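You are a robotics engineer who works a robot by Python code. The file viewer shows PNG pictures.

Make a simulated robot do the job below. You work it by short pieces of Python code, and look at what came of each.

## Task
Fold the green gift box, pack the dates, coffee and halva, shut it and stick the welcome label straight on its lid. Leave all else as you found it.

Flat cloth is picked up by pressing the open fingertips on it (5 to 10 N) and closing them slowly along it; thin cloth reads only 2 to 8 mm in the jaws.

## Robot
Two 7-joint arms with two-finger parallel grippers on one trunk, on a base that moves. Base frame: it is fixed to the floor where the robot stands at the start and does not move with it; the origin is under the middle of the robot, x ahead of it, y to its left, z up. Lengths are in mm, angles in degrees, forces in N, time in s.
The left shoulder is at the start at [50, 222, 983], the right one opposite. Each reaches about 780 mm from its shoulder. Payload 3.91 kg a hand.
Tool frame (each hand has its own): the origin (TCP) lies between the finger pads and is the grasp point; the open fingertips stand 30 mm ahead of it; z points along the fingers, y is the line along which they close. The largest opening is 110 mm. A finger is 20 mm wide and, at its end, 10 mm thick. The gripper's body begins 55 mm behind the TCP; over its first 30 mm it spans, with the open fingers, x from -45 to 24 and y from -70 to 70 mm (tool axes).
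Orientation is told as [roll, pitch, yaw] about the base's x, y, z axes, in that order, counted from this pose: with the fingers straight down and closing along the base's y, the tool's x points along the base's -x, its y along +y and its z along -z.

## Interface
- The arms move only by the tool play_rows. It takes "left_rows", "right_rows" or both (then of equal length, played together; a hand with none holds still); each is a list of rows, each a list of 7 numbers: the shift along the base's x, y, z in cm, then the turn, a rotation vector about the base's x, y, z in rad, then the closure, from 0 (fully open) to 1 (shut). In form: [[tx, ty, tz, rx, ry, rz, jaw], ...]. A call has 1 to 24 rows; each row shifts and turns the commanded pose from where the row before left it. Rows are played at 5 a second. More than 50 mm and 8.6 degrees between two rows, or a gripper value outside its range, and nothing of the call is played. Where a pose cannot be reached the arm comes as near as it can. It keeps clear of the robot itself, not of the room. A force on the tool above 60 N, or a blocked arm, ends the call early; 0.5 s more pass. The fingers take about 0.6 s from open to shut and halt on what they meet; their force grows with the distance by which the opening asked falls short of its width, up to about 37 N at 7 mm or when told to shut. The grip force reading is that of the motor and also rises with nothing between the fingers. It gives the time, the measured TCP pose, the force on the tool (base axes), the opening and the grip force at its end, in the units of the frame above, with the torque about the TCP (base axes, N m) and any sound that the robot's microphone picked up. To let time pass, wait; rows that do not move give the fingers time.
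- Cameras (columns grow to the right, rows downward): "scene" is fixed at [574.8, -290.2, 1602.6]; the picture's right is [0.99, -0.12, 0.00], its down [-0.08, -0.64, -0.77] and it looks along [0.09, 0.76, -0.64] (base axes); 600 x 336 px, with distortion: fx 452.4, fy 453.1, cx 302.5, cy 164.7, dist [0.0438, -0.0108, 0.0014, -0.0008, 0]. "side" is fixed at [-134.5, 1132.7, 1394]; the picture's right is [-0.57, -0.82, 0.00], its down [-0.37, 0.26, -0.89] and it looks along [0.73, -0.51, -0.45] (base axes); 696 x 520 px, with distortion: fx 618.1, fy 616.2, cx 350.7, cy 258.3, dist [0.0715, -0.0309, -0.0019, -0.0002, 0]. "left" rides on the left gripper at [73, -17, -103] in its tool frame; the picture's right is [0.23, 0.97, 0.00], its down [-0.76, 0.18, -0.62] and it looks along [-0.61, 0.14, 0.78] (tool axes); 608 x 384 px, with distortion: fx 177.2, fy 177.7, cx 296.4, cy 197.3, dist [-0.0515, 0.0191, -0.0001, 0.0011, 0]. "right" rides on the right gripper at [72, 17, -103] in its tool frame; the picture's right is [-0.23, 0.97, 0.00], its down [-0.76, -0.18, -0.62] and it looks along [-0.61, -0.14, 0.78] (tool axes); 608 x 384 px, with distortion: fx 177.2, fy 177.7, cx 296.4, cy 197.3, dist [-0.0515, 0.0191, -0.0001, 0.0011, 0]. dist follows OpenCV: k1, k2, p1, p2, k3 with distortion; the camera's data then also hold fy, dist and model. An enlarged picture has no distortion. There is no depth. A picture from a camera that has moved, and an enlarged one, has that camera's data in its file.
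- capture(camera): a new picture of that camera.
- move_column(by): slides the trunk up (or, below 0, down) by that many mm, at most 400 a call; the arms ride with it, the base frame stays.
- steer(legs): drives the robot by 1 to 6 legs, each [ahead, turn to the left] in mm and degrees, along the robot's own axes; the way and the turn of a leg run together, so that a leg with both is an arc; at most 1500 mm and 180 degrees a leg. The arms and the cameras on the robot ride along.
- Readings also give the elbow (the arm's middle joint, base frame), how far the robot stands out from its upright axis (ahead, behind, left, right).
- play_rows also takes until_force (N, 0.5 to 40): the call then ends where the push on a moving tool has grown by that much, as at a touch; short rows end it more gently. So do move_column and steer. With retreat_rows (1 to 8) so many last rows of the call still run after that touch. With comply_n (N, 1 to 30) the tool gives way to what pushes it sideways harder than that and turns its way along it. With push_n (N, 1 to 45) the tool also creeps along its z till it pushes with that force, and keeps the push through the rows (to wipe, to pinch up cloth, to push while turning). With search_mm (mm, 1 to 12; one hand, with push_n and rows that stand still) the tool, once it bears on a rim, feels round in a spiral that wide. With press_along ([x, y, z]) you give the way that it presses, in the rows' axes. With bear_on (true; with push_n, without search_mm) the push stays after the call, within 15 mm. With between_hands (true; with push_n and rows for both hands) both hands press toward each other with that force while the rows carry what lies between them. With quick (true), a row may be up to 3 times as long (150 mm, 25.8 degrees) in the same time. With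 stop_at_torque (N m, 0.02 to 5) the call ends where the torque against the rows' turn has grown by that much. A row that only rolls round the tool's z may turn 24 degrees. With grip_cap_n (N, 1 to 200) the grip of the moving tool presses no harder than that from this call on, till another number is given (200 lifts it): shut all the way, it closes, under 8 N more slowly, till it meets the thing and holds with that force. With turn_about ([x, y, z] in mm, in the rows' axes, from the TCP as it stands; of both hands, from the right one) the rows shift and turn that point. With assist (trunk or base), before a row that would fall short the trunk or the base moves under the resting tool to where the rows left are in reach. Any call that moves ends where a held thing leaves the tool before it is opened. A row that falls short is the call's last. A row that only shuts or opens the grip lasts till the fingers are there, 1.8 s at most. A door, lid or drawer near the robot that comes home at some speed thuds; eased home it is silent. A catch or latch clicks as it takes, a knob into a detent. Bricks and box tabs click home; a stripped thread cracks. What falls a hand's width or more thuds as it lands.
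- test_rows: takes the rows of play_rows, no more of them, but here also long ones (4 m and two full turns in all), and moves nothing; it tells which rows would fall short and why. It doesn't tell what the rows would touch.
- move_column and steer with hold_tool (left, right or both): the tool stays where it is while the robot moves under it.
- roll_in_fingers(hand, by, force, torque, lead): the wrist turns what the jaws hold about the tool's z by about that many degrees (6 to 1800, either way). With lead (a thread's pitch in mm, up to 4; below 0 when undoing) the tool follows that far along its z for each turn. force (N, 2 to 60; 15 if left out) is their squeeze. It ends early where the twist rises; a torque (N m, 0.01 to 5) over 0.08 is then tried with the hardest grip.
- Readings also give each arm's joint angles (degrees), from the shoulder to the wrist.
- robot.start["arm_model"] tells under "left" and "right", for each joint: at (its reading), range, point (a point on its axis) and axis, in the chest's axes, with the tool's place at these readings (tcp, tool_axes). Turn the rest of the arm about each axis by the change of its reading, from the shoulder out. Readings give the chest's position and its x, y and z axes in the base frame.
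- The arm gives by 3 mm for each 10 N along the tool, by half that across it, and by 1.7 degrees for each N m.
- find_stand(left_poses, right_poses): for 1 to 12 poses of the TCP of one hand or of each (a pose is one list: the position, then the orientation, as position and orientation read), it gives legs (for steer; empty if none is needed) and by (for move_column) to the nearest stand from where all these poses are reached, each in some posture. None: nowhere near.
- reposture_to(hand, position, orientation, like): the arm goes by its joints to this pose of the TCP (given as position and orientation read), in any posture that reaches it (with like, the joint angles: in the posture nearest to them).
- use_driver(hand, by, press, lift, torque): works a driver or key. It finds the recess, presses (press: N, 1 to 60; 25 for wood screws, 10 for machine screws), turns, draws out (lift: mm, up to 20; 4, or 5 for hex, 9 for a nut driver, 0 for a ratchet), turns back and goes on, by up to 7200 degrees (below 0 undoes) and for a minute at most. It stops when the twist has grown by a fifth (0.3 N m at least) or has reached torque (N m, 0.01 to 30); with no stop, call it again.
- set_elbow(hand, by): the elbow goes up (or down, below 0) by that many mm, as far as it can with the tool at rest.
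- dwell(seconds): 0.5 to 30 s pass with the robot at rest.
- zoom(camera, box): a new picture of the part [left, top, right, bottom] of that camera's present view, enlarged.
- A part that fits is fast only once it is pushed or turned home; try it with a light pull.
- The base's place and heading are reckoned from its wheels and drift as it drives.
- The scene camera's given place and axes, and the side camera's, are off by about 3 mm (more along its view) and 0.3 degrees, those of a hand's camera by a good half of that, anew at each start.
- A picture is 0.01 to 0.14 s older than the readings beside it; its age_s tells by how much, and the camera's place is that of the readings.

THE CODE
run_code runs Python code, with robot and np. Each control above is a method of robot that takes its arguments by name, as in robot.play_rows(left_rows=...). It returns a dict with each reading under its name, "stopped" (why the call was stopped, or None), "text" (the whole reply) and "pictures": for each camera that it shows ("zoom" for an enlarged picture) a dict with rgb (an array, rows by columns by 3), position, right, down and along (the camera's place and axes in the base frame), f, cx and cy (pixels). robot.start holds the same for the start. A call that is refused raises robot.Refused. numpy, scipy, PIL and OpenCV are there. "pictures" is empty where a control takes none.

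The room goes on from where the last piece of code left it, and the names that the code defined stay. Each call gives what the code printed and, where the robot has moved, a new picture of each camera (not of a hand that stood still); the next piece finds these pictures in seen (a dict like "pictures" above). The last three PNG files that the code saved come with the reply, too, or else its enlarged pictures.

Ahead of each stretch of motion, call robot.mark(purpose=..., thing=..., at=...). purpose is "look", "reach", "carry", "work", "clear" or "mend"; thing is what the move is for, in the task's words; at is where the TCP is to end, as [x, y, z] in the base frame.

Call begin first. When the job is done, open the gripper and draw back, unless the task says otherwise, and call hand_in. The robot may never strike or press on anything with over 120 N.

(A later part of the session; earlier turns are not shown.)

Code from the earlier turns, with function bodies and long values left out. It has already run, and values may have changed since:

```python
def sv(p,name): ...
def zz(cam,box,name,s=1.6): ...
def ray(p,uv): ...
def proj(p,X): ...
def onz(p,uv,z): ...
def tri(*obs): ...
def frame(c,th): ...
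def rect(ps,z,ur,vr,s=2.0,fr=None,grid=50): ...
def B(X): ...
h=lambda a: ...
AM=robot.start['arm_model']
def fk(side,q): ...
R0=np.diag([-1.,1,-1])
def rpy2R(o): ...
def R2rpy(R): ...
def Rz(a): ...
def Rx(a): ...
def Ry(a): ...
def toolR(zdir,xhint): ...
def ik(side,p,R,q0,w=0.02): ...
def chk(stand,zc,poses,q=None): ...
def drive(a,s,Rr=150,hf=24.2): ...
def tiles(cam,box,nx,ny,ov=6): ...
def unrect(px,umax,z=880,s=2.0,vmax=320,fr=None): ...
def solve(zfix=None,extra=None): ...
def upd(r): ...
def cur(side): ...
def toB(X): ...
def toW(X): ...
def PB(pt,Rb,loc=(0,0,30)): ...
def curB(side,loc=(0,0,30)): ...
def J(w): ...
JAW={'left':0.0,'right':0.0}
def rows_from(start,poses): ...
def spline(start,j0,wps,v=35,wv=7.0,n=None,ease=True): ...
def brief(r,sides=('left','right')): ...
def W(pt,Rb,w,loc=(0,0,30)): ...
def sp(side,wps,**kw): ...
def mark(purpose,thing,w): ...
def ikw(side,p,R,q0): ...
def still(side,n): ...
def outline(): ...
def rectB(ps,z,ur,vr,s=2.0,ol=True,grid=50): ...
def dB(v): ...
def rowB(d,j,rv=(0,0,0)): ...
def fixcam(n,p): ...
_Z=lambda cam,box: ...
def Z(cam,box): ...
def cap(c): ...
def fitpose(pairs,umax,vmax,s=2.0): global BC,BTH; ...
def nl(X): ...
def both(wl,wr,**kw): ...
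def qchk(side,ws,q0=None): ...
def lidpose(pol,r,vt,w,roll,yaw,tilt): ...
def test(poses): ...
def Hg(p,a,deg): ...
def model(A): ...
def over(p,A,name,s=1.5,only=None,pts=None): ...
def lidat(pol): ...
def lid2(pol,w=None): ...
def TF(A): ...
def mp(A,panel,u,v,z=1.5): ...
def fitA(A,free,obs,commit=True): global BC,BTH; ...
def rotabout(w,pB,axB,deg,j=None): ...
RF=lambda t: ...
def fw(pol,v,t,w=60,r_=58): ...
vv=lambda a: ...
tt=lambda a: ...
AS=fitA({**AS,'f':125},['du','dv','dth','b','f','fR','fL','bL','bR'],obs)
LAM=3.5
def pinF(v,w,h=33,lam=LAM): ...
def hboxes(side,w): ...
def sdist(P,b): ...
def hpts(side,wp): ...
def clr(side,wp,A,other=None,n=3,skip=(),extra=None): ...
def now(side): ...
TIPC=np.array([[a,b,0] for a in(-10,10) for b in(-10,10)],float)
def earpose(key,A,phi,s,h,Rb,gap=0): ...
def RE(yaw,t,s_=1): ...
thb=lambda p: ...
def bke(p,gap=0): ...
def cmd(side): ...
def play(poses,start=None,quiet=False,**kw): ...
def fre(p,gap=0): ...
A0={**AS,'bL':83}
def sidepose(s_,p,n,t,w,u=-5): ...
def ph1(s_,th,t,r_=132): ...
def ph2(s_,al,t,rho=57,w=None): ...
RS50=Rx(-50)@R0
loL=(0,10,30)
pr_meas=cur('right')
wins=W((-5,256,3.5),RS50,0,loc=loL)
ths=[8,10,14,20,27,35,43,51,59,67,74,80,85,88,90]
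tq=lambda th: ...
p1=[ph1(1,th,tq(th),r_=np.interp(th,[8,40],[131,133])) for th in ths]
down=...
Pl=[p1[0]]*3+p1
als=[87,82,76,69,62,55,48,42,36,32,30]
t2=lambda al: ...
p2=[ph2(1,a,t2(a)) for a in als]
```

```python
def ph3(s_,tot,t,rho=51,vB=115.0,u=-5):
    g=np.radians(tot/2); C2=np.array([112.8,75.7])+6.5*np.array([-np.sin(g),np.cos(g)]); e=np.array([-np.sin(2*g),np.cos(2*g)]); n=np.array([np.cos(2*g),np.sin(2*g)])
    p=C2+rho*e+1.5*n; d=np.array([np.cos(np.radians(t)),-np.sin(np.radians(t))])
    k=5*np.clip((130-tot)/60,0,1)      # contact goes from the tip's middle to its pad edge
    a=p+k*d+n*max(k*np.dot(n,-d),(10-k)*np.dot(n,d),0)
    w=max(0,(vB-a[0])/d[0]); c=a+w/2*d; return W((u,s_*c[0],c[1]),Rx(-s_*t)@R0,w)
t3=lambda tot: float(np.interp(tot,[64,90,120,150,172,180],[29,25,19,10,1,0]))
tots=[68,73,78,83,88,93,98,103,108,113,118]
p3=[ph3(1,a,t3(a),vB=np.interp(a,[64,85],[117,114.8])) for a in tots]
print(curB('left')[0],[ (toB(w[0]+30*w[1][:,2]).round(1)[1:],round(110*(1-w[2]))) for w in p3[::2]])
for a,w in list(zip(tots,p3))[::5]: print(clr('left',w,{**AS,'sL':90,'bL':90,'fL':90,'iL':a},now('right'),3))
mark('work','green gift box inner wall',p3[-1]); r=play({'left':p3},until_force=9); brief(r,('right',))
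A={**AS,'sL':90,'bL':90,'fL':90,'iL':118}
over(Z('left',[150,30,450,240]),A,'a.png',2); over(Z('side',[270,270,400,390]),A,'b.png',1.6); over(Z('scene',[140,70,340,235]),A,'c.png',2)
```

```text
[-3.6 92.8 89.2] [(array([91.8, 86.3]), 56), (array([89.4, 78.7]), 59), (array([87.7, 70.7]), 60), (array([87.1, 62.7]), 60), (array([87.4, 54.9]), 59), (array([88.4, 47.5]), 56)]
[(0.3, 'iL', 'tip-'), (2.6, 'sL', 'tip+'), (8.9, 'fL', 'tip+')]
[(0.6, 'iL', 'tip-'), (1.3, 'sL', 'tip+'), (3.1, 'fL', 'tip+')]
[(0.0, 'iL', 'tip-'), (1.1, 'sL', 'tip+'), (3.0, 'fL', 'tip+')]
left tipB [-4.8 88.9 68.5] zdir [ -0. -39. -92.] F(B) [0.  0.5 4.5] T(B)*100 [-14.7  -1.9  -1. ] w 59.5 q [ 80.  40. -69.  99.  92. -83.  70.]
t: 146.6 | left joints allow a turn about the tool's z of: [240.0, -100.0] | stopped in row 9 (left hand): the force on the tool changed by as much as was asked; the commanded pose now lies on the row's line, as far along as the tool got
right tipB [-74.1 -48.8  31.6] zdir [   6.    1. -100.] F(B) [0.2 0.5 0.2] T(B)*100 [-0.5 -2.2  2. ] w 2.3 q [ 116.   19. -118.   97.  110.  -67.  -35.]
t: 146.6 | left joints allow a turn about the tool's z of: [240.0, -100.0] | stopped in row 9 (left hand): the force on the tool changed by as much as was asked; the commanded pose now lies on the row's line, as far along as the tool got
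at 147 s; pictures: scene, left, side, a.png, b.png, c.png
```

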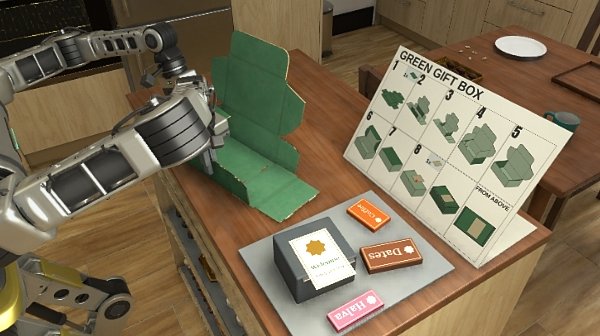

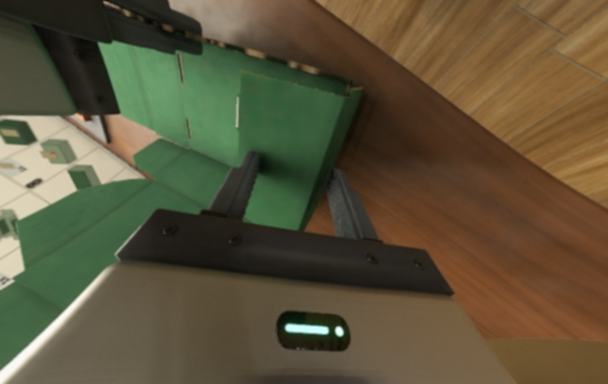

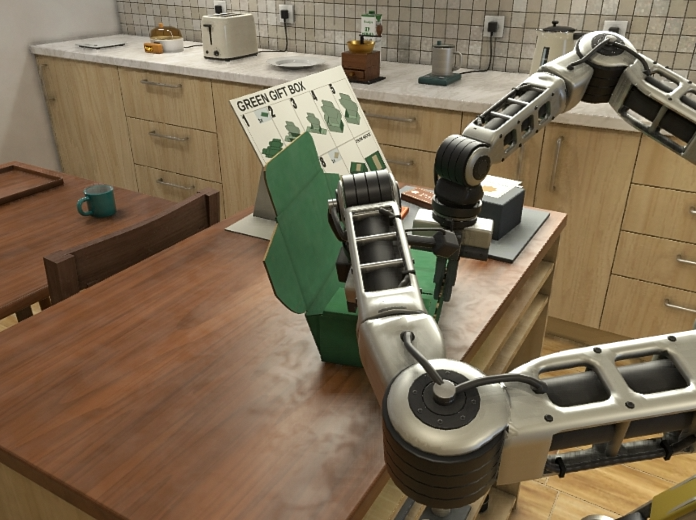

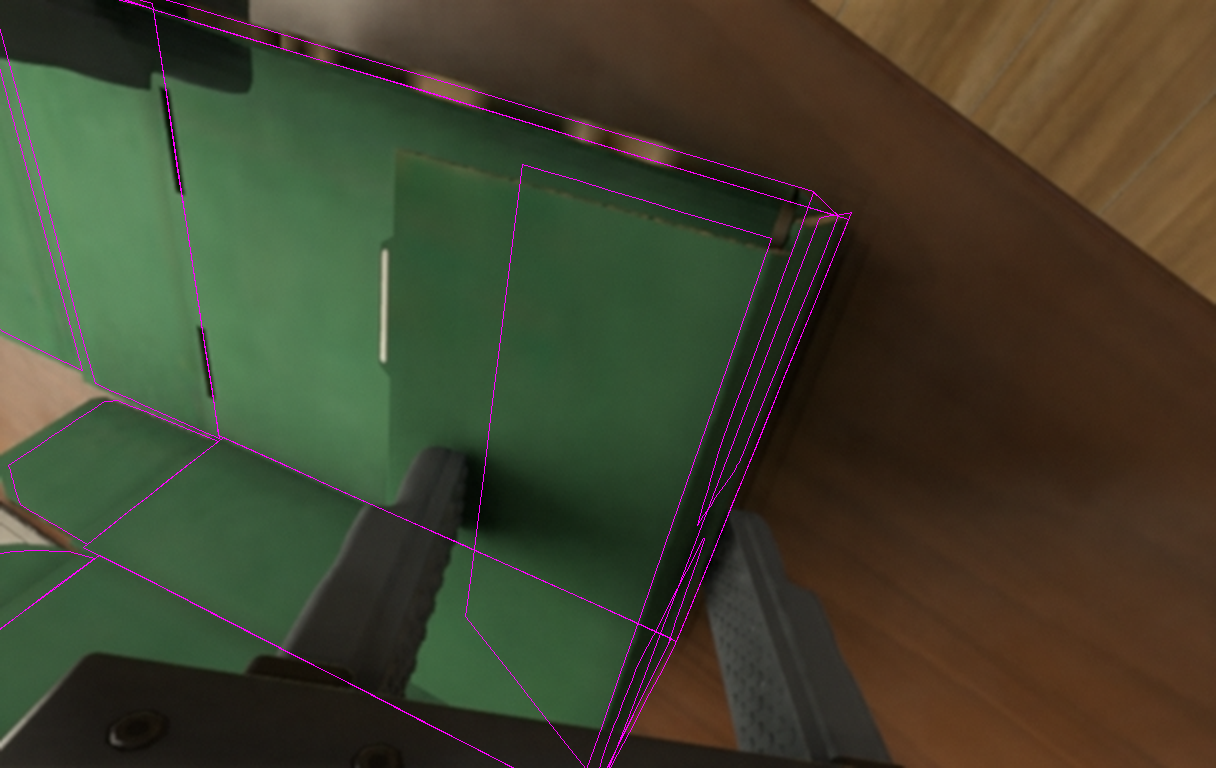

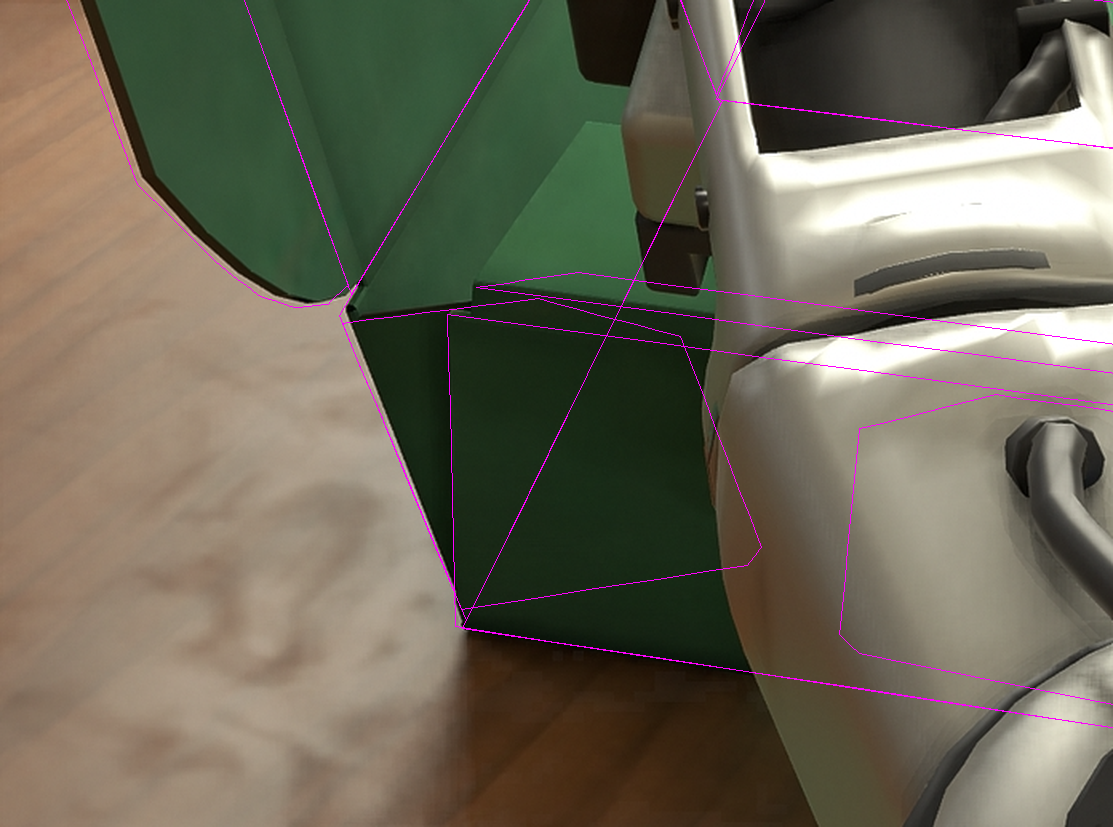

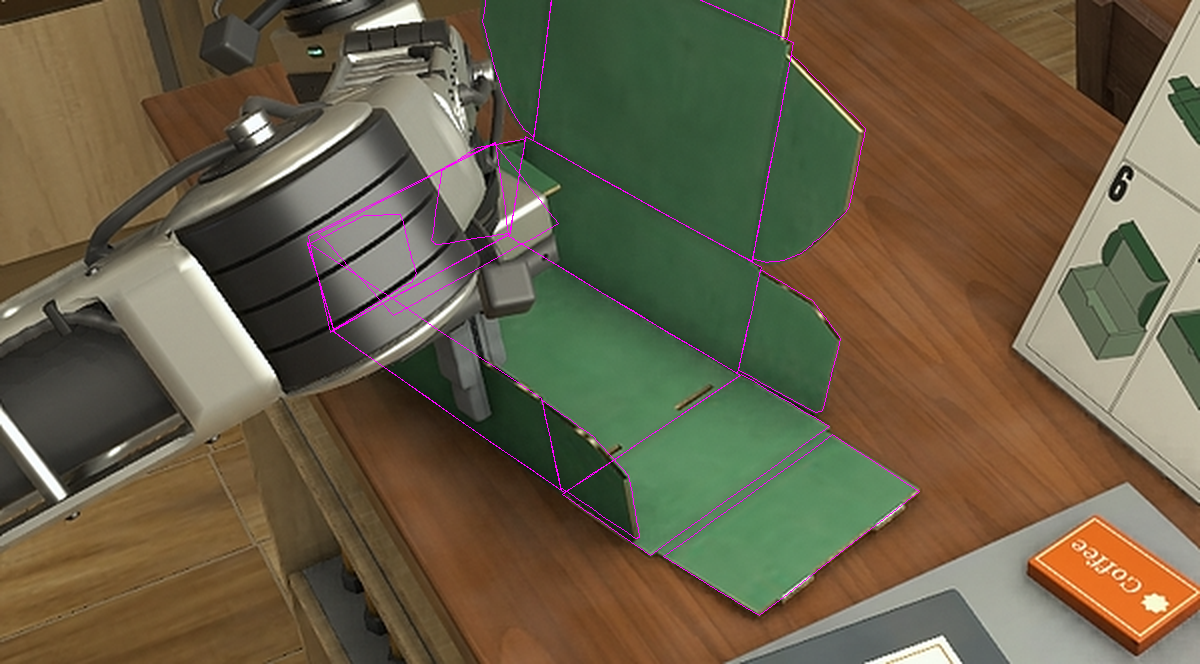

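```python
import inspect
print(AS)
from PIL import Image
for c in ['scene','side','left','right']:
    p=cap(c)
    Image.fromarray(p['rgb']).resize((p['rgb'].shape[1]*2,p['rgb'].shape[0]*2),Image.LANCZOS).save(f'/tmp/n_{c}.png')
```

```text
{'b': 70.3, 'lid': 2.6, 'sL': 0.3, 'sR': 0.4, 'bR': -3.5, 'f': 86.5, 'fR': 0.6, 'fL': 76, 'bL': 75}
at 147 s; pictures: n_side.png, n_left.png, n_right.png
```

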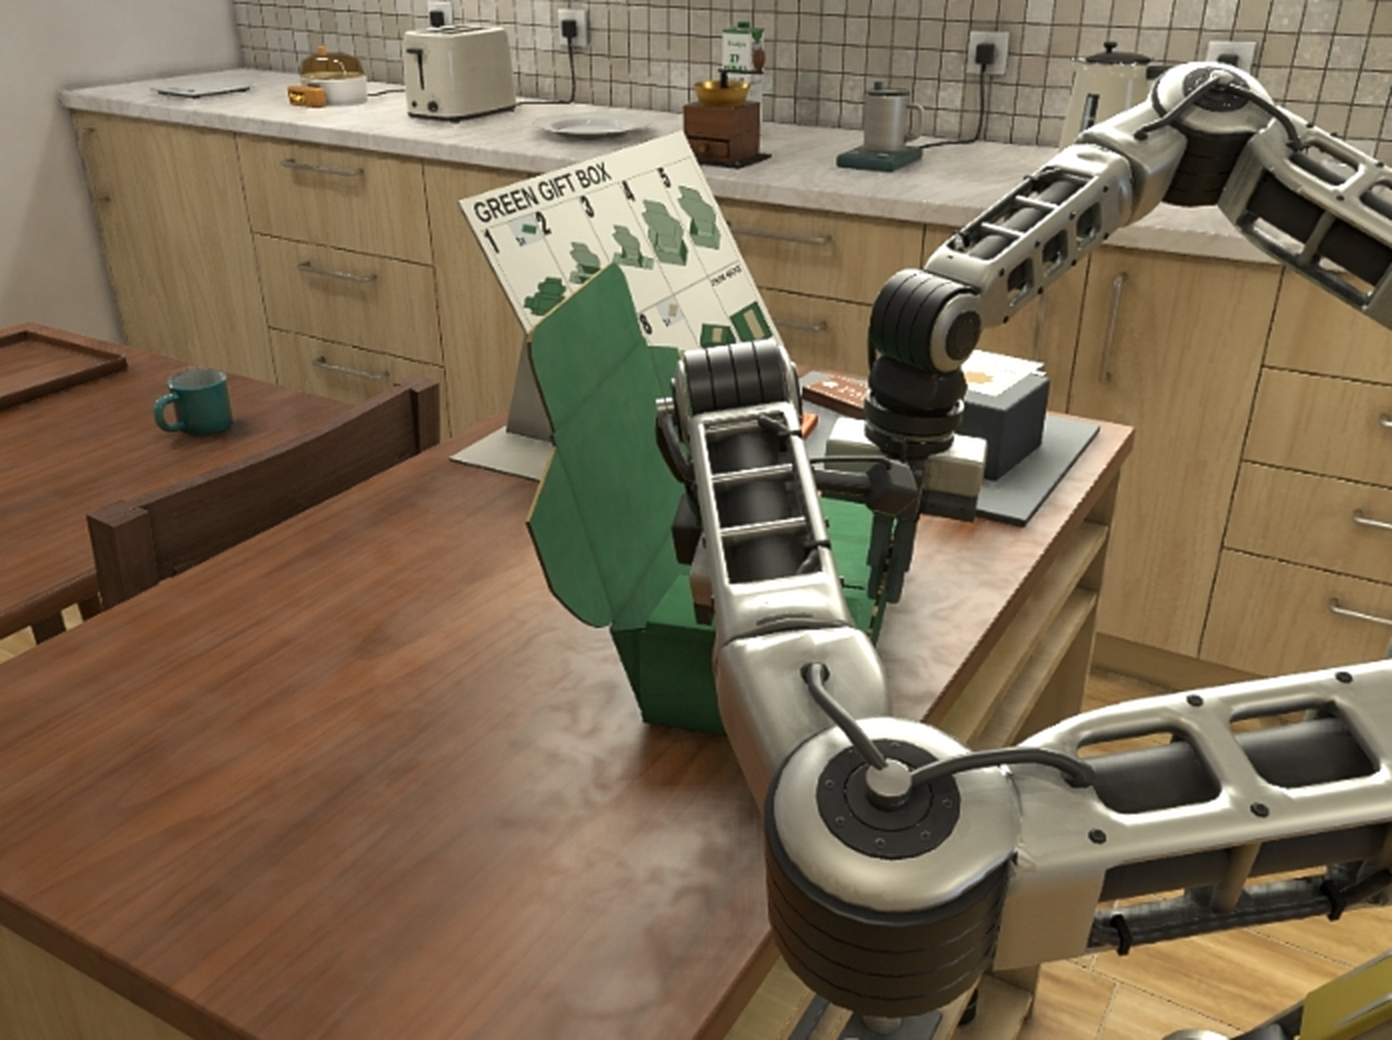

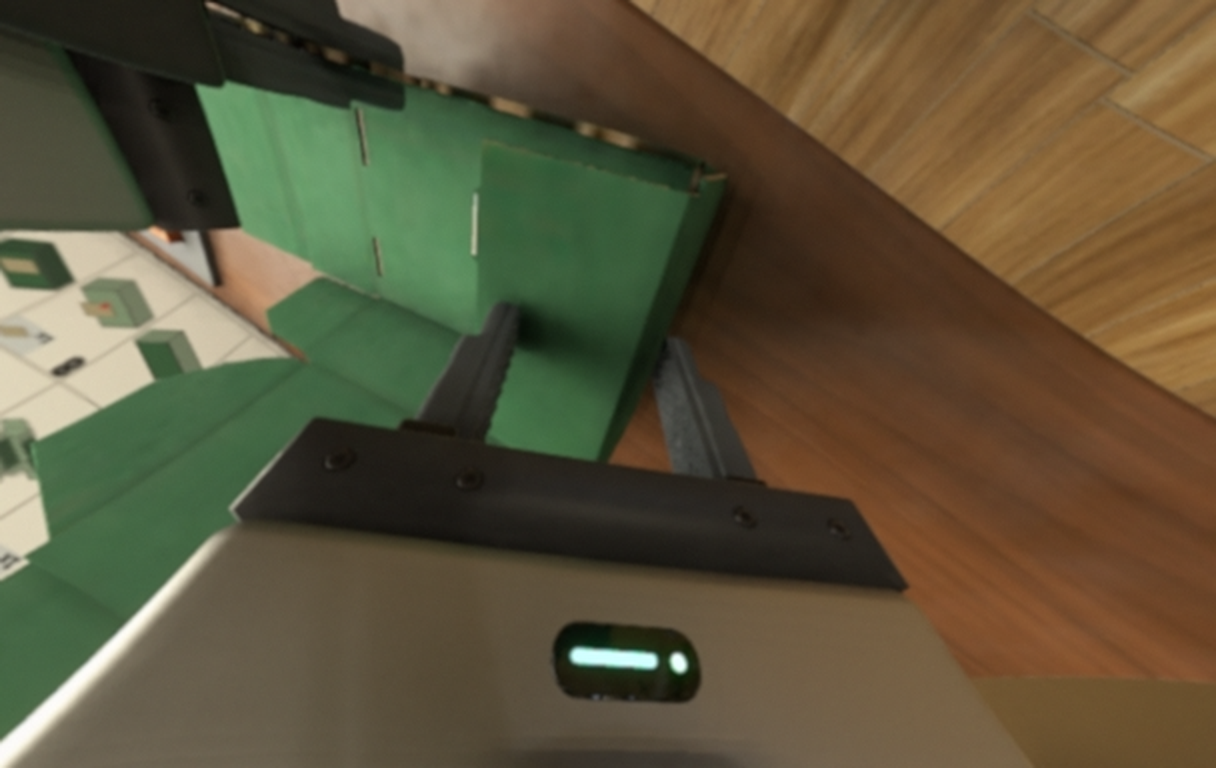

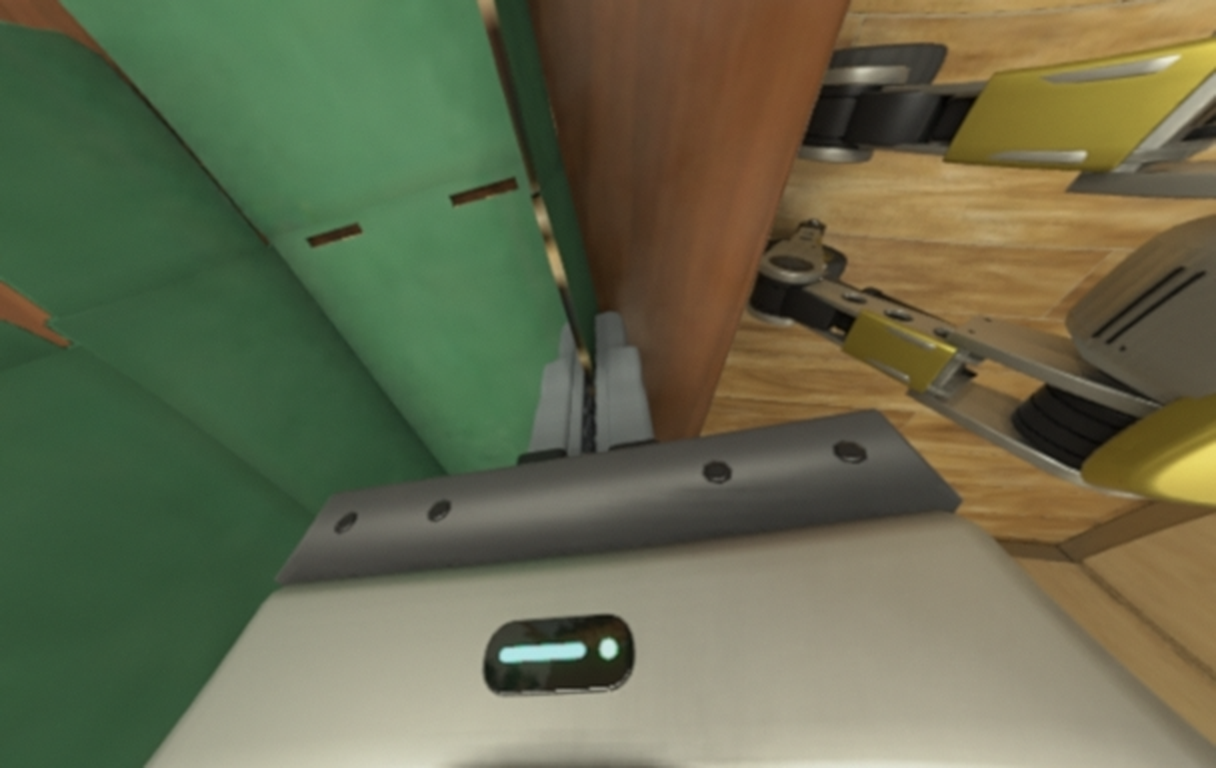

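```python
zz('scene',[0,0,600,336],'/tmp/s0.png')
```

```text
at 147 s; pictures: s0.png
```

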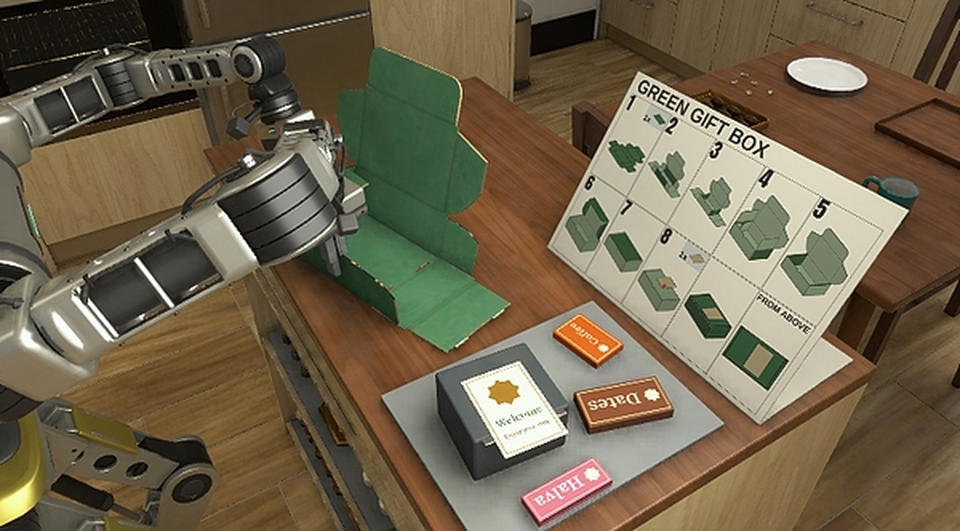

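```python
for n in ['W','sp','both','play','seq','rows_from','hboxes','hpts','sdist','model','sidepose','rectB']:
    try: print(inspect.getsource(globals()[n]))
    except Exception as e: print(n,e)
print(R0, TIPC, LAM)
print([ (k,np.round(v[:, :2]).tolist()) for k,v in model({}).items()])
zz('scene',[335,50,455,190],'/tmp/s0.png')
zz('scene',[430,90,570,260],'/tmp/s1.png')
```

```text
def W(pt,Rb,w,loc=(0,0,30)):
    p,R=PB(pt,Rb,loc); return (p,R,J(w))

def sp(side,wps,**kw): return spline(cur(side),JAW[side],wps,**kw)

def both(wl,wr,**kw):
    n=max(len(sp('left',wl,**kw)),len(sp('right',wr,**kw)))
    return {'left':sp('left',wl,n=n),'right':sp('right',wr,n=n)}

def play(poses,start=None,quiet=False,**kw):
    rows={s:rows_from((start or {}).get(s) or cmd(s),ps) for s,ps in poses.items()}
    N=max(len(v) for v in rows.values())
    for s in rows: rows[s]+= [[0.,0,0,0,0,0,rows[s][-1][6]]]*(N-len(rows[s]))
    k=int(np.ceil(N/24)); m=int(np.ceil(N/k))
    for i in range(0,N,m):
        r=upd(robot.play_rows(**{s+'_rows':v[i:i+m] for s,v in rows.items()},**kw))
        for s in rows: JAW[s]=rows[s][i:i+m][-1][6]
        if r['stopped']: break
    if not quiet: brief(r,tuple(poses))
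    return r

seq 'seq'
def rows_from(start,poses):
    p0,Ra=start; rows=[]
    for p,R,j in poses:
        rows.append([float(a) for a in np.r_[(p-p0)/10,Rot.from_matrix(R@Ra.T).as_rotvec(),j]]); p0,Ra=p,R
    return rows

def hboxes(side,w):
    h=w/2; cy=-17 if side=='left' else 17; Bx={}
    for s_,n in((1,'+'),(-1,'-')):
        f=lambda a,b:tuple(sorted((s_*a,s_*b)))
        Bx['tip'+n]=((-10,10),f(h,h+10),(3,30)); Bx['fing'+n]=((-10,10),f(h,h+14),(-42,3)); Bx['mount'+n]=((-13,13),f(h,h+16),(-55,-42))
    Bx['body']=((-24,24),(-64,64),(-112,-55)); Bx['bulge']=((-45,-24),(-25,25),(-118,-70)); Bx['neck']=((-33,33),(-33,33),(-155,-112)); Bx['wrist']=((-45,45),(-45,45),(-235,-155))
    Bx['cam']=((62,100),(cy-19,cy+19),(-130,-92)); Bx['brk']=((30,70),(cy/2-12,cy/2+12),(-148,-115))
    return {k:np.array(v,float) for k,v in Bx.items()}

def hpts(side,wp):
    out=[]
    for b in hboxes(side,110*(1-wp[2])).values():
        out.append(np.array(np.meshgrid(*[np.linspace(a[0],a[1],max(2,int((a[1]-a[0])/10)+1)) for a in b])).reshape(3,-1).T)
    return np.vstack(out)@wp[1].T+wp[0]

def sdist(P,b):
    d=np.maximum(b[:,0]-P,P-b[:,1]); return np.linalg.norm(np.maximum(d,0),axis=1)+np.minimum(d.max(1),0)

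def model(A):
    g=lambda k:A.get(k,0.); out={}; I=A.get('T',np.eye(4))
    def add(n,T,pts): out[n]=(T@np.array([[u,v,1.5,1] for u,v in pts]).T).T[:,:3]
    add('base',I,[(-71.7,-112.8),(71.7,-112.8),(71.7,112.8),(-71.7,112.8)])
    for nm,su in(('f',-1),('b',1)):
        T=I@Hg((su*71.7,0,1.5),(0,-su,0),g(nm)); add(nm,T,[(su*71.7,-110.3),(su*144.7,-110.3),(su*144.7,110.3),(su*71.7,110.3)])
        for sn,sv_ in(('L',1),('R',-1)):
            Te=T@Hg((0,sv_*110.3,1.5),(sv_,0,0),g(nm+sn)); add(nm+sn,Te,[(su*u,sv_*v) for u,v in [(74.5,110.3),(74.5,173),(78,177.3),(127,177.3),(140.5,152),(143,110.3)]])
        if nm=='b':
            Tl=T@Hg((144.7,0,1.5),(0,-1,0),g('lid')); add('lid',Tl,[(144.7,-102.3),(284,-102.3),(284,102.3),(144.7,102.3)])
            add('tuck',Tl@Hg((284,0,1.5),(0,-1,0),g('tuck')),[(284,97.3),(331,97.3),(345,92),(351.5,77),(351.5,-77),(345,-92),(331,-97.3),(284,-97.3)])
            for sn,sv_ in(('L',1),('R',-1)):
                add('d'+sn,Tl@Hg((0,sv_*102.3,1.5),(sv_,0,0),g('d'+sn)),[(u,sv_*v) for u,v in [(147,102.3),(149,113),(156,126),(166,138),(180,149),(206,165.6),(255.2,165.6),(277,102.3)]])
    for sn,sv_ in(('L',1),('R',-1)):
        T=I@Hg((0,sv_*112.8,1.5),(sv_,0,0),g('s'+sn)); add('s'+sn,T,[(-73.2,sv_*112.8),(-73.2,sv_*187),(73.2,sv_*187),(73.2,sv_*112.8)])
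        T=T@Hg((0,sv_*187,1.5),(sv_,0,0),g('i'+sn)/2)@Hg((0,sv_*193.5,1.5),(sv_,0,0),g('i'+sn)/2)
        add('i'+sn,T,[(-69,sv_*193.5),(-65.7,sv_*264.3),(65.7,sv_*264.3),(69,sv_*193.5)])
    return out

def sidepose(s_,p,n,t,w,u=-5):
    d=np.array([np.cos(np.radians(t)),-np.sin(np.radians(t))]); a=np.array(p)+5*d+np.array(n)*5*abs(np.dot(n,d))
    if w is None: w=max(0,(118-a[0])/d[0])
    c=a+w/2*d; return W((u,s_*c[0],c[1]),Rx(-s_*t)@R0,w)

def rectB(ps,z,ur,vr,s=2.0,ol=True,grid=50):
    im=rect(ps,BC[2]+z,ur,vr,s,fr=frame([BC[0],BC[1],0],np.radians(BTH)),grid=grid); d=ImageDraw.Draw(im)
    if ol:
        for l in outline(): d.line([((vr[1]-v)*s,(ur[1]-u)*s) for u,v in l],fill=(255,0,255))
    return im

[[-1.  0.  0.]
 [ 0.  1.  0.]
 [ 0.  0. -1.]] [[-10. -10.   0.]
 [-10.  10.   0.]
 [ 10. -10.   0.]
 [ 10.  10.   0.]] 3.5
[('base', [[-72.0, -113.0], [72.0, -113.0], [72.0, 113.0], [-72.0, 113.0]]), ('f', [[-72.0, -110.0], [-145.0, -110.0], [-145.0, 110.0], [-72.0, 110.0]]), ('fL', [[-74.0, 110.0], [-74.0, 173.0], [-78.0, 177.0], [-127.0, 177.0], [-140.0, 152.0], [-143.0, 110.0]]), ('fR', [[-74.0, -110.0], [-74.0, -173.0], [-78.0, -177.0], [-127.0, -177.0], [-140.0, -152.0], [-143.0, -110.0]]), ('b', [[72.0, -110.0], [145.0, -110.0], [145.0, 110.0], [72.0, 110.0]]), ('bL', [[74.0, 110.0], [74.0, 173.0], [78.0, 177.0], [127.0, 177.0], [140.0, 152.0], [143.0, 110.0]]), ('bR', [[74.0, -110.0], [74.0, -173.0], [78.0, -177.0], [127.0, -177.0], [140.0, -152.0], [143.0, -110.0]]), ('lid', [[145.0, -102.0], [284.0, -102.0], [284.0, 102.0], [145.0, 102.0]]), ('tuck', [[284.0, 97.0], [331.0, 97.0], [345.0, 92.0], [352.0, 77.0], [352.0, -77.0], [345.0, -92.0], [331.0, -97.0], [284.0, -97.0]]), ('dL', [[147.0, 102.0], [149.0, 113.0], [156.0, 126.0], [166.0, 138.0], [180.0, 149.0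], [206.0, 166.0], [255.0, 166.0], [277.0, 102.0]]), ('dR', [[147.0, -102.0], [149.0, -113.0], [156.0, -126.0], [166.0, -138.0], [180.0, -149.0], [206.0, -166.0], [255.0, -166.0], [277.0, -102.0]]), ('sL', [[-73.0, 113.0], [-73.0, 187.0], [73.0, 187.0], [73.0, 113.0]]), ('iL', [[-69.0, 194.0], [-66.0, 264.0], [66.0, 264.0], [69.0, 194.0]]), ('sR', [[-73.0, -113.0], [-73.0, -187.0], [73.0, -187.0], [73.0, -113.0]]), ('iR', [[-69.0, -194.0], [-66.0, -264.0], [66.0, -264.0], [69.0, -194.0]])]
at 147 s; pictures: s0.png, s1.png
```

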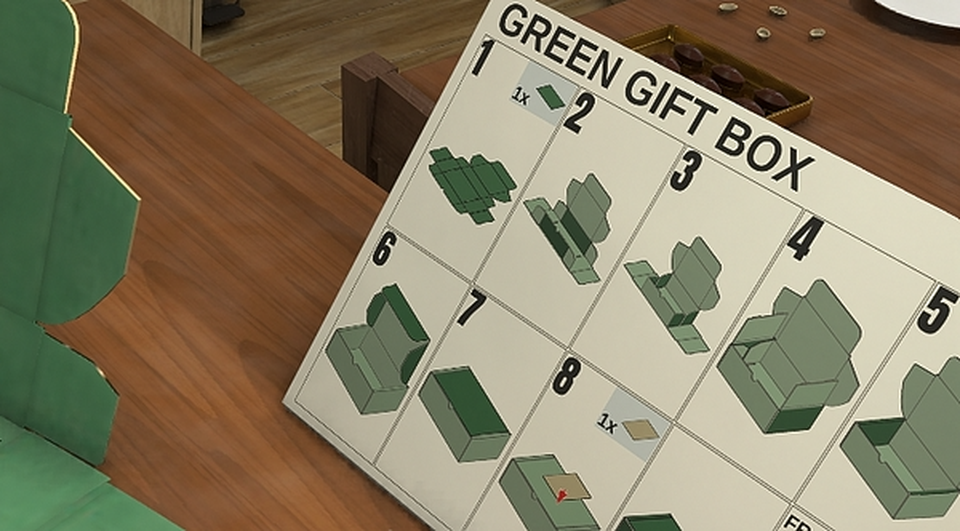

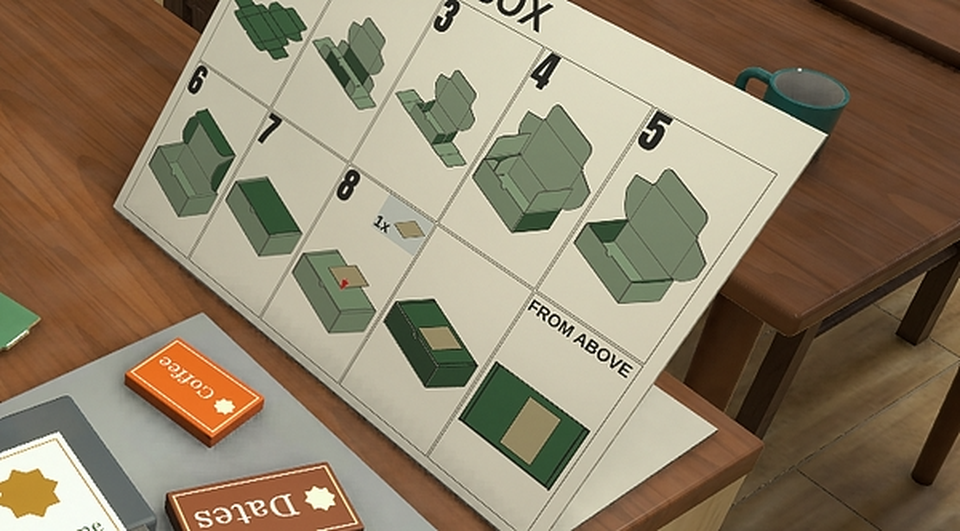

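```python
from matplotlib.path import Path as MP
EARP=np.array([(74.5,110.3),(74.5,173),(78,177.3),(127,177.3),(140.5,152),(143,110.3)])
g_=np.array(np.meshgrid(np.arange(74.5,144,1.5),np.arange(110.3,178,1.5))).reshape(2,-1).T
EARS=np.vstack([g_[MP(EARP).contains_points(g_)]]+[np.linspace(EARP[i],EARP[(i+1)%6],40) for i in range(6)])
def earpts(key,A):
    su=-1 if key[0]=='f' else 1; s_=1 if key[1]=='L' else -1
    return (np.c_[su*EARS[:,0],s_*EARS[:,1],np.full(len(EARS),1.5),np.ones(len(EARS))]@TF(A)[key].T)[:,:3]
def eartouch(key,A,phi,s,h,Rb,w,fs,gap=0,side='right'):
    "one finger (fs=+1/-1 along tool y) touches the ear's outer face"
    su=-1 if key[0]=='f' else 1; s_=1 if key[1]=='L' else -1; A2={**A,key:phi}; T=TF(A2)[key]
    p=(T@np.array([su*(71.7+h),s_*(110.3+s),0,1]))[:3]; n=-T[:3,2]; P=earpts(key,A2); Bx=hboxes(side,w); sg='+' if fs>0 else '-'
    loc=np.array([0,fs*(w/2+5),30.])
    for d in np.arange(45,0,-0.25):
        Pt=(P-(p+n*d))@Rb+loc
        if min(sdist(Pt,Bx[k+sg]).min() for k in('tip','fing','mount'))<1.5: break
    return W(p+n*(d+gap),Rb,w,loc=loc)
RO=lambda t,o,y=0: Rz(y)@Rx(o)@RF(t)     # o: top leans out to the right
print(RO(10,10)[:,2])
A0={**AS,'sL':90,'iL':100,'fL':90,'bL':90}
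def fRe(p,gap=0):
    f=np.interp(p,[0,30,90,130,165],[80,84,78,74,72])
    return eartouch('fR',{**A0,'f':f},p,np.interp(p,[0,90,165],[50,47,46]),28,RO(np.interp(p,[0,90,165],[16,14,8]),np.interp(p,[0,60,165],[0,8,6])),np.interp(p,[0,60,165],[26,36,36]),1,gap),f
for p in [0,20,45,70,90,115,140,165]:
    w,f=fRe(p); print(p,toB(w[0]+w[1]@[0,0,30]).round(1),clr('right',w,{**A0,'f':f,'fR':p},other=now('left'),n=4))
A1={**A0,'f':74,'fR':80}
def bRe(p,gap=0):
    return eartouch('bR',A1,p,np.interp(p,[0,90,165],[52,47,46]),np.interp(p,[0,90,165],[38,32,30]),RO(np.interp(p,[0,90,165],[8,10,10]),np.interp(p,[0,60,165],[12,12,8])),np.interp(p,[0,40,80,165],[100,60,30,20]),-1,gap)
ws=[]
for p in [-3.5,20,45,70,90,115,140,165]:
    w=bRe(p,4 if p<0 else 0); ws.append(w); print(p,toB(w[0]+w[1]@[0,0,30]).round(1),clr('right',w,{**A1,'bR':p},other=now('left'),n=4))
qchk('right',[fRe(p)[0] for p in(0,90,165)]+ws)
print([ (j) for j in AM['right']['range']])
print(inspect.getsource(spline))
```

```text
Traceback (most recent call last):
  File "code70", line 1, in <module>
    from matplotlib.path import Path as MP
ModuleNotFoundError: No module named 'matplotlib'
at 147 s; pictures: none, as the robot has not moved
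```

```python
import cv2
EARP=np.array([(74.5,110.3),(74.5,173),(78,177.3),(127,177.3),(140.5,152),(143,110.3)])
g_=np.array(np.meshgrid(np.arange(74.5,144,1.5),np.arange(110.3,178,1.5))).reshape(2,-1).T
EARS=np.vstack([g_[[cv2.pointPolygonTest(EARP.astype(np.float32),(float(a),float(b)),False)>=0 for a,b in g_]]]+[np.linspace(EARP[i],EARP[(i+1)%6],40) for i in range(6)])
def earpts(key,A):
    su=-1 if key[0]=='f' else 1; s_=1 if key[1]=='L' else -1
    return (np.c_[su*EARS[:,0],s_*EARS[:,1],np.full(len(EARS),1.5),np.ones(len(EARS))]@TF(A)[key].T)[:,:3]
def eartouch(key,A,phi,s,h,Rb,w,fs,gap=0,side='right'):
    "one finger (fs=+1/-1 along tool y) touches the ear's outer face"
    su=-1 if key[0]=='f' else 1; s_=1 if key[1]=='L' else -1; A2={**A,key:phi}; T=TF(A2)[key]
    p=(T@np.array([su*(71.7+h),s_*(110.3+s),0,1]))[:3]; n=-T[:3,2]; P=earpts(key,A2); Bx=hboxes(side,w); sg='+' if fs>0 else '-'
    loc=np.array([0,fs*(w/2+5),30.])
    for d in np.arange(45,0,-0.25):
        Pt=(P-(p+n*d))@Rb+loc
        if min(sdist(Pt,Bx[k+sg]).min() for k in('tip','fing','mount'))<1.5: break
    return W(p+n*(d+gap),Rb,w,loc=loc)
RO=lambda t,o,y=0: Rz(y)@Rx(o)@RF(t)     # o: top leans out to the right
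print(RO(10,10)[:,2])
A0={**AS,'sL':90,'iL':100,'fL':90,'bL':90}
def fRe(p,gap=0):
    f=np.interp(p,[0,30,90,130,165],[80,84,78,74,72])
    return eartouch('fR',{**A0,'f':f},p,np.interp(p,[0,90,165],[50,47,46]),28,RO(np.interp(p,[0,90,165],[16,14,8]),np.interp(p,[0,60,165],[0,8,6])),np.interp(p,[0,60,165],[26,36,36]),1,gap),f
for p in [0,20,45,70,90,115,140,165]:
    w,f=fRe(p); print(p,toB(w[0]+w[1]@[0,0,30]).round(1),clr('right',w,{**A0,'f':f,'fR':p},other=now('left'),n=4))
A1={**A0,'f':74,'fR':80}
def bRe(p,gap=0):
    return eartouch('bR',A1,p,np.interp(p,[0,90,165],[52,47,46]),np.interp(p,[0,90,165],[38,32,30]),RO(np.interp(p,[0,90,165],[8,10,10]),np.interp(p,[0,60,165],[12,12,8])),np.interp(p,[0,40,80,165],[100,60,30,20]),-1,gap)
ws=[]
for p in [-3.5,20,45,70,90,115,140,165]:
    w=bRe(p,4 if p<0 else 0); ws.append(w); print(p,toB(w[0]+w[1]@[0,0,30]).round(1),clr('right',w,{**A1,'bR':p},other=now('left'),n=4))
qchk('right',[fRe(p)[0] for p in(0,90,165)]+ws)
print([ (j) for j in AM['right']['range']])
```

```text
[ 0.2  0.2 -1. ]
0 [ -65.4 -160.3   33. ] [(0.1, 'fR', 'tip+'), (26.2, 'sR', 'tip+'), (26.6, 'table', ''), (35.4, 'iR', 'tip+')]
20 [ -48.2 -160.1   35.6] [(-0.0, 'fR', 'tip+'), (25.2, 'sR', 'tip+'), (28.5, 'table', ''), (34.2, 'iR', 'tip+')]
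45 [ -28.8 -153.7   38.2] [(1.0, 'fR', 'tip+'), (27.0, 'sR', 'tip+'), (30.3, 'table', ''), (36.3, 'f', 'fing+')]
70 [ -14.3 -138.9   41.8] [(0.7, 'fR', 'tip+'), (30.4, 'sR', 'tip+'), (33.5, 'table', ''), (35.0, 'f', 'fing+')]
90 [  -9.2 -122.3   44.2] [(-0.0, 'fR', 'tip+'), (33.1, 'sR', 'tip+'), (35.3, 'base', 'tip+'), (35.7, 'f', 'fing+')]
115 [ -10.2 -102.5   45.3] [(0.2, 'fR', 'tip+'), (35.3, 'base', 'tip+'), (35.3, 'sR', 'tip+'), (38.0, 'f', 'fing+')]
140 [-20.  -82.6  43.3] [(0.5, 'fR', 'tip+'), (30.9, 'f', 'fing+'), (34.4, 'base', 'tip+'), (37.4, 'table', '')]
165 [-38.7 -68.3  37.5] [(0.5, 'fR', 'tip+'), (13.2, 'f', 'tip+'), (29.5, 'base', 'tip+'), (32.5, 'table', '')]
-3.5 [  56.8 -159.1   20.2] [(0.5, 'dR', 'body'), (3.3, 'bR', 'fing-'), (6.6, 'sR', 'tip+'), (10.0, 'table', '')]
20 [  41.5 -163.8   28.9] [(-0.0, 'bR', 'fing-'), (16.2, 'sR', 'tip+'), (18.5, 'dR', 'body'), (19.6, 'table', '')]
45 [  29.5 -156.6   37. ] [(-0.0, 'bR', 'fing-'), (22.5, 'fR', 'tip+'), (25.8, 'sR', 'tip+'), (29.1, 'table', '')]
70 [  21.  -137.7   42.8] [(0.1, 'bR', 'tip-'), (6.8, 'fR', 'tip+'), (32.9, 'sR', 'tip+'), (36.1, 'table', '')]
90 [  19.1 -120.9   44.2] [(0.0, 'bR', 'tip-'), (6.2, 'fR', 'fing+'), (35.1, 'sR', 'tip+'), (37.7, 'base', 'tip+')]
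115 [  20.2 -100.5   43.8] [(0.7, 'bR', 'tip-'), (10.7, 'fR', 'fing+'), (35.2, 'base', 'tip+'), (35.3, 'sR', 'tip+')]
140 [ 30.2 -81.1  40.3] [(0.8, 'bR', 'tip-'), (28.1, 'fR', 'body'), (31.5, 'b', 'tip-'), (32.2, 'base', 'tip+')]
165 [ 49.  -67.4  33.6] [(0.4, 'bR', 'tip-'), (13.0, 'b', 'tip-'), (13.5, 'dR', 'body'), (13.6, 'lid', 'body')]
[ 116.   41. -120.  108.   92.  -62.  -39.] 0.0 elbowB [-331. -347.  324.]
[ 108.   33. -111.   91.  102.  -64.  -47.] 0.0 elbowB [-291. -319.  306.]
[ 108.   26. -109.   93.  103.  -68.  -40.] 0.0 elbowB [-269. -292.  308.]
[  97.   23. -103.   58.  110.  -73.  -71.] 0.0 elbowB [-251. -282.  258.]
[  98.   27. -102.   65.  108.  -73.  -68.] 0.0 elbowB [-264. -300.  263.]
[  99.   30. -102.   71.  107.  -73.  -65.] 0.0 elbowB [-272. -309.  267.]
[ 100.   30. -101.   75.  105.  -72.  -60.] 0.0 elbowB [-274. -310.  271.]
[ 100.   29. -101.   77.  103.  -72.  -56.] 0.0 elbowB [-269. -304.  273.]
[ 100.   26. -101.   77.  102.  -72.  -53.] 0.0 elbowB [-261. -293.  274.]
[  99.   22. -100.   74.  101.  -72.  -52.] 0.0 elbowB [-248. -274.  272.]
[  98.   16. -100.   67.  100.  -73.  -53.] 0.0 elbowB [-234. -250.  266.]
[[-66.0, 170.0], [-23.0, 147.0], [-147.0, 147.0], [2.0, 144.0], [-164.0, 164.0], [-115.0, 115.0], [-172.0, 172.0]]
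at 147 s; pictures: none, as the robot has not moved
```

```python
ws=[ph3(1,t,t3(t)) for t in (96,98.5,101,103,105)]
print(toB(cmd('left')[0]),[toB(w[0]).round(1) for w in ws])
mark('work','green gift box',ws[-1]); r=play({'left':ws},until_force=4)
```

```text
[ -4.8 100.4  94.8] [array([-5. , 99.4, 91.7]), array([-5. , 99.1, 89.8]), array([-5. , 98.8, 87.9]), array([-5. , 98.7, 86.4]), array([-5. , 98.5, 85. ])]
left tipB [-5.5 86.6 66.4] zdir [  0. -38. -92.] F(B) [ 0.  -0.3  3.9] T(B)*100 [-17.1   1.5  -1. ] w 60.5 q [ 80.  40. -70.  98.  92. -84.  71.]
t: 147.9 | left joints allow a turn about the tool's z of: [240.0, -100.0] | stopped in row 3 (left hand): the force on the tool changed by as much as was asked; the commanded pose now lies on the row's line, as far along as the tool got
at 148 s; pictures: scene, side
```

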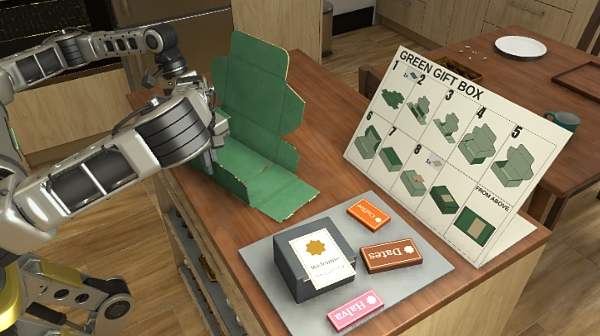

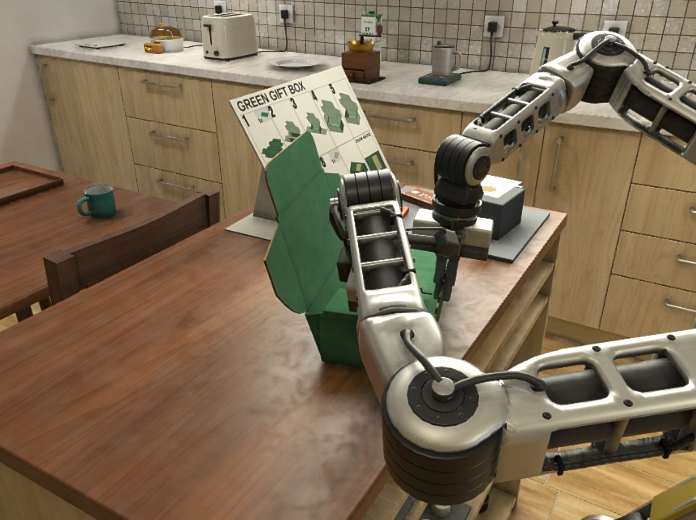

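```python
wl=ph3(1,99,t3(99)); w0,f=fRe(0)
print(toB(w0[0]),toB(cur('right')[0]))
wa=pinF(-52,20,31,5)
pr=sp('right',[wa,w0],v=25)
pl=spline(cmd('left'),JAW['left'],[wl],n=2)
mark('reach','green gift box',w0); r=play({'left':pl,'right':[(cur('right')[0],cur('right')[1],J(10))]+pr})
```

```text
[ -73.7 -160.3   61.8] [-75.9 -49.6  61.5]
left tipB [-4.5 88.2 63.2] zdir [ -0. -39. -92.] F(B) [-0.6 -0.   4.9] T(B)*100 [-21.3  -0.3  -1. ] w 60.7 q [ 80.  40. -69.  98.  92. -83.  70.]
right tipB [ -64.8 -160.2   33.7] zdir [ 27.  -0. -96.] F(B) [0.4 0.  0.1] T(B)*100 [-4.2 -0.3  0. ] w 25.4 q [ 121.   38. -126.  108.   96.  -58.  -39.]
t: 149.8 | left joints allow a turn about the tool's z of: [240.0, -100.0] | right joints allow a turn about the tool's z of: [210.0, -130.0]
at 150 s; pictures: scene, right, side
```

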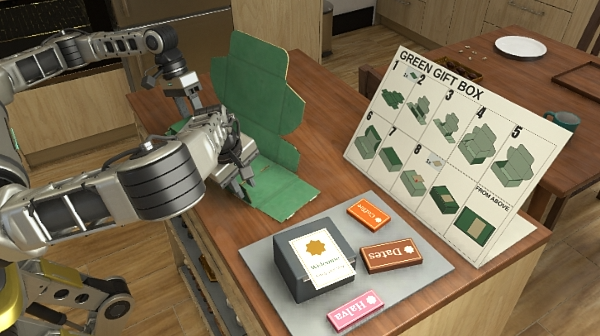

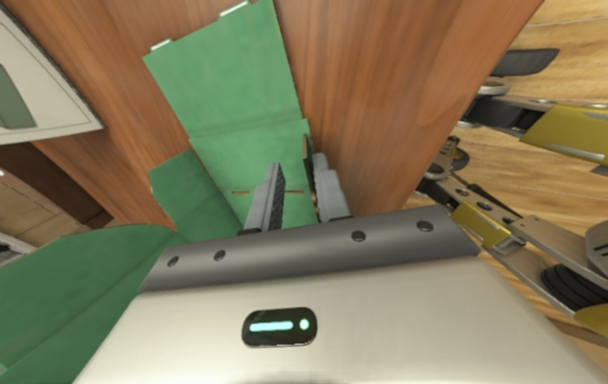

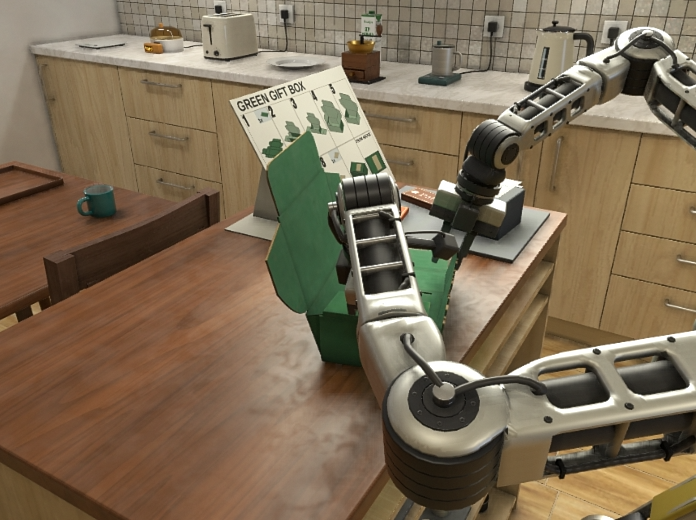

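```python
A0={**AS,'sL':90,'iL':99,'fL':90,'bL':90,'f':80}
ps=Z('side',[255,230,455,380]); over(ps,A0,'/tmp/a.png',s=1.5,only=['b','lid','dL','sL','iL','bL'])
pc=Z('scene',[150,70,350,230]); over(pc,A0,'/tmp/b.png',s=1.8,only=['b','lid','dR','sR','iR','bR','iL','fR'])
pl=cap('left'); over(pl,A0,'/tmp/c.png',s=2,only=['sL','iL','f','bR','b'])
```

```text
at 150 s; pictures: a.png, b.png, c.png
```

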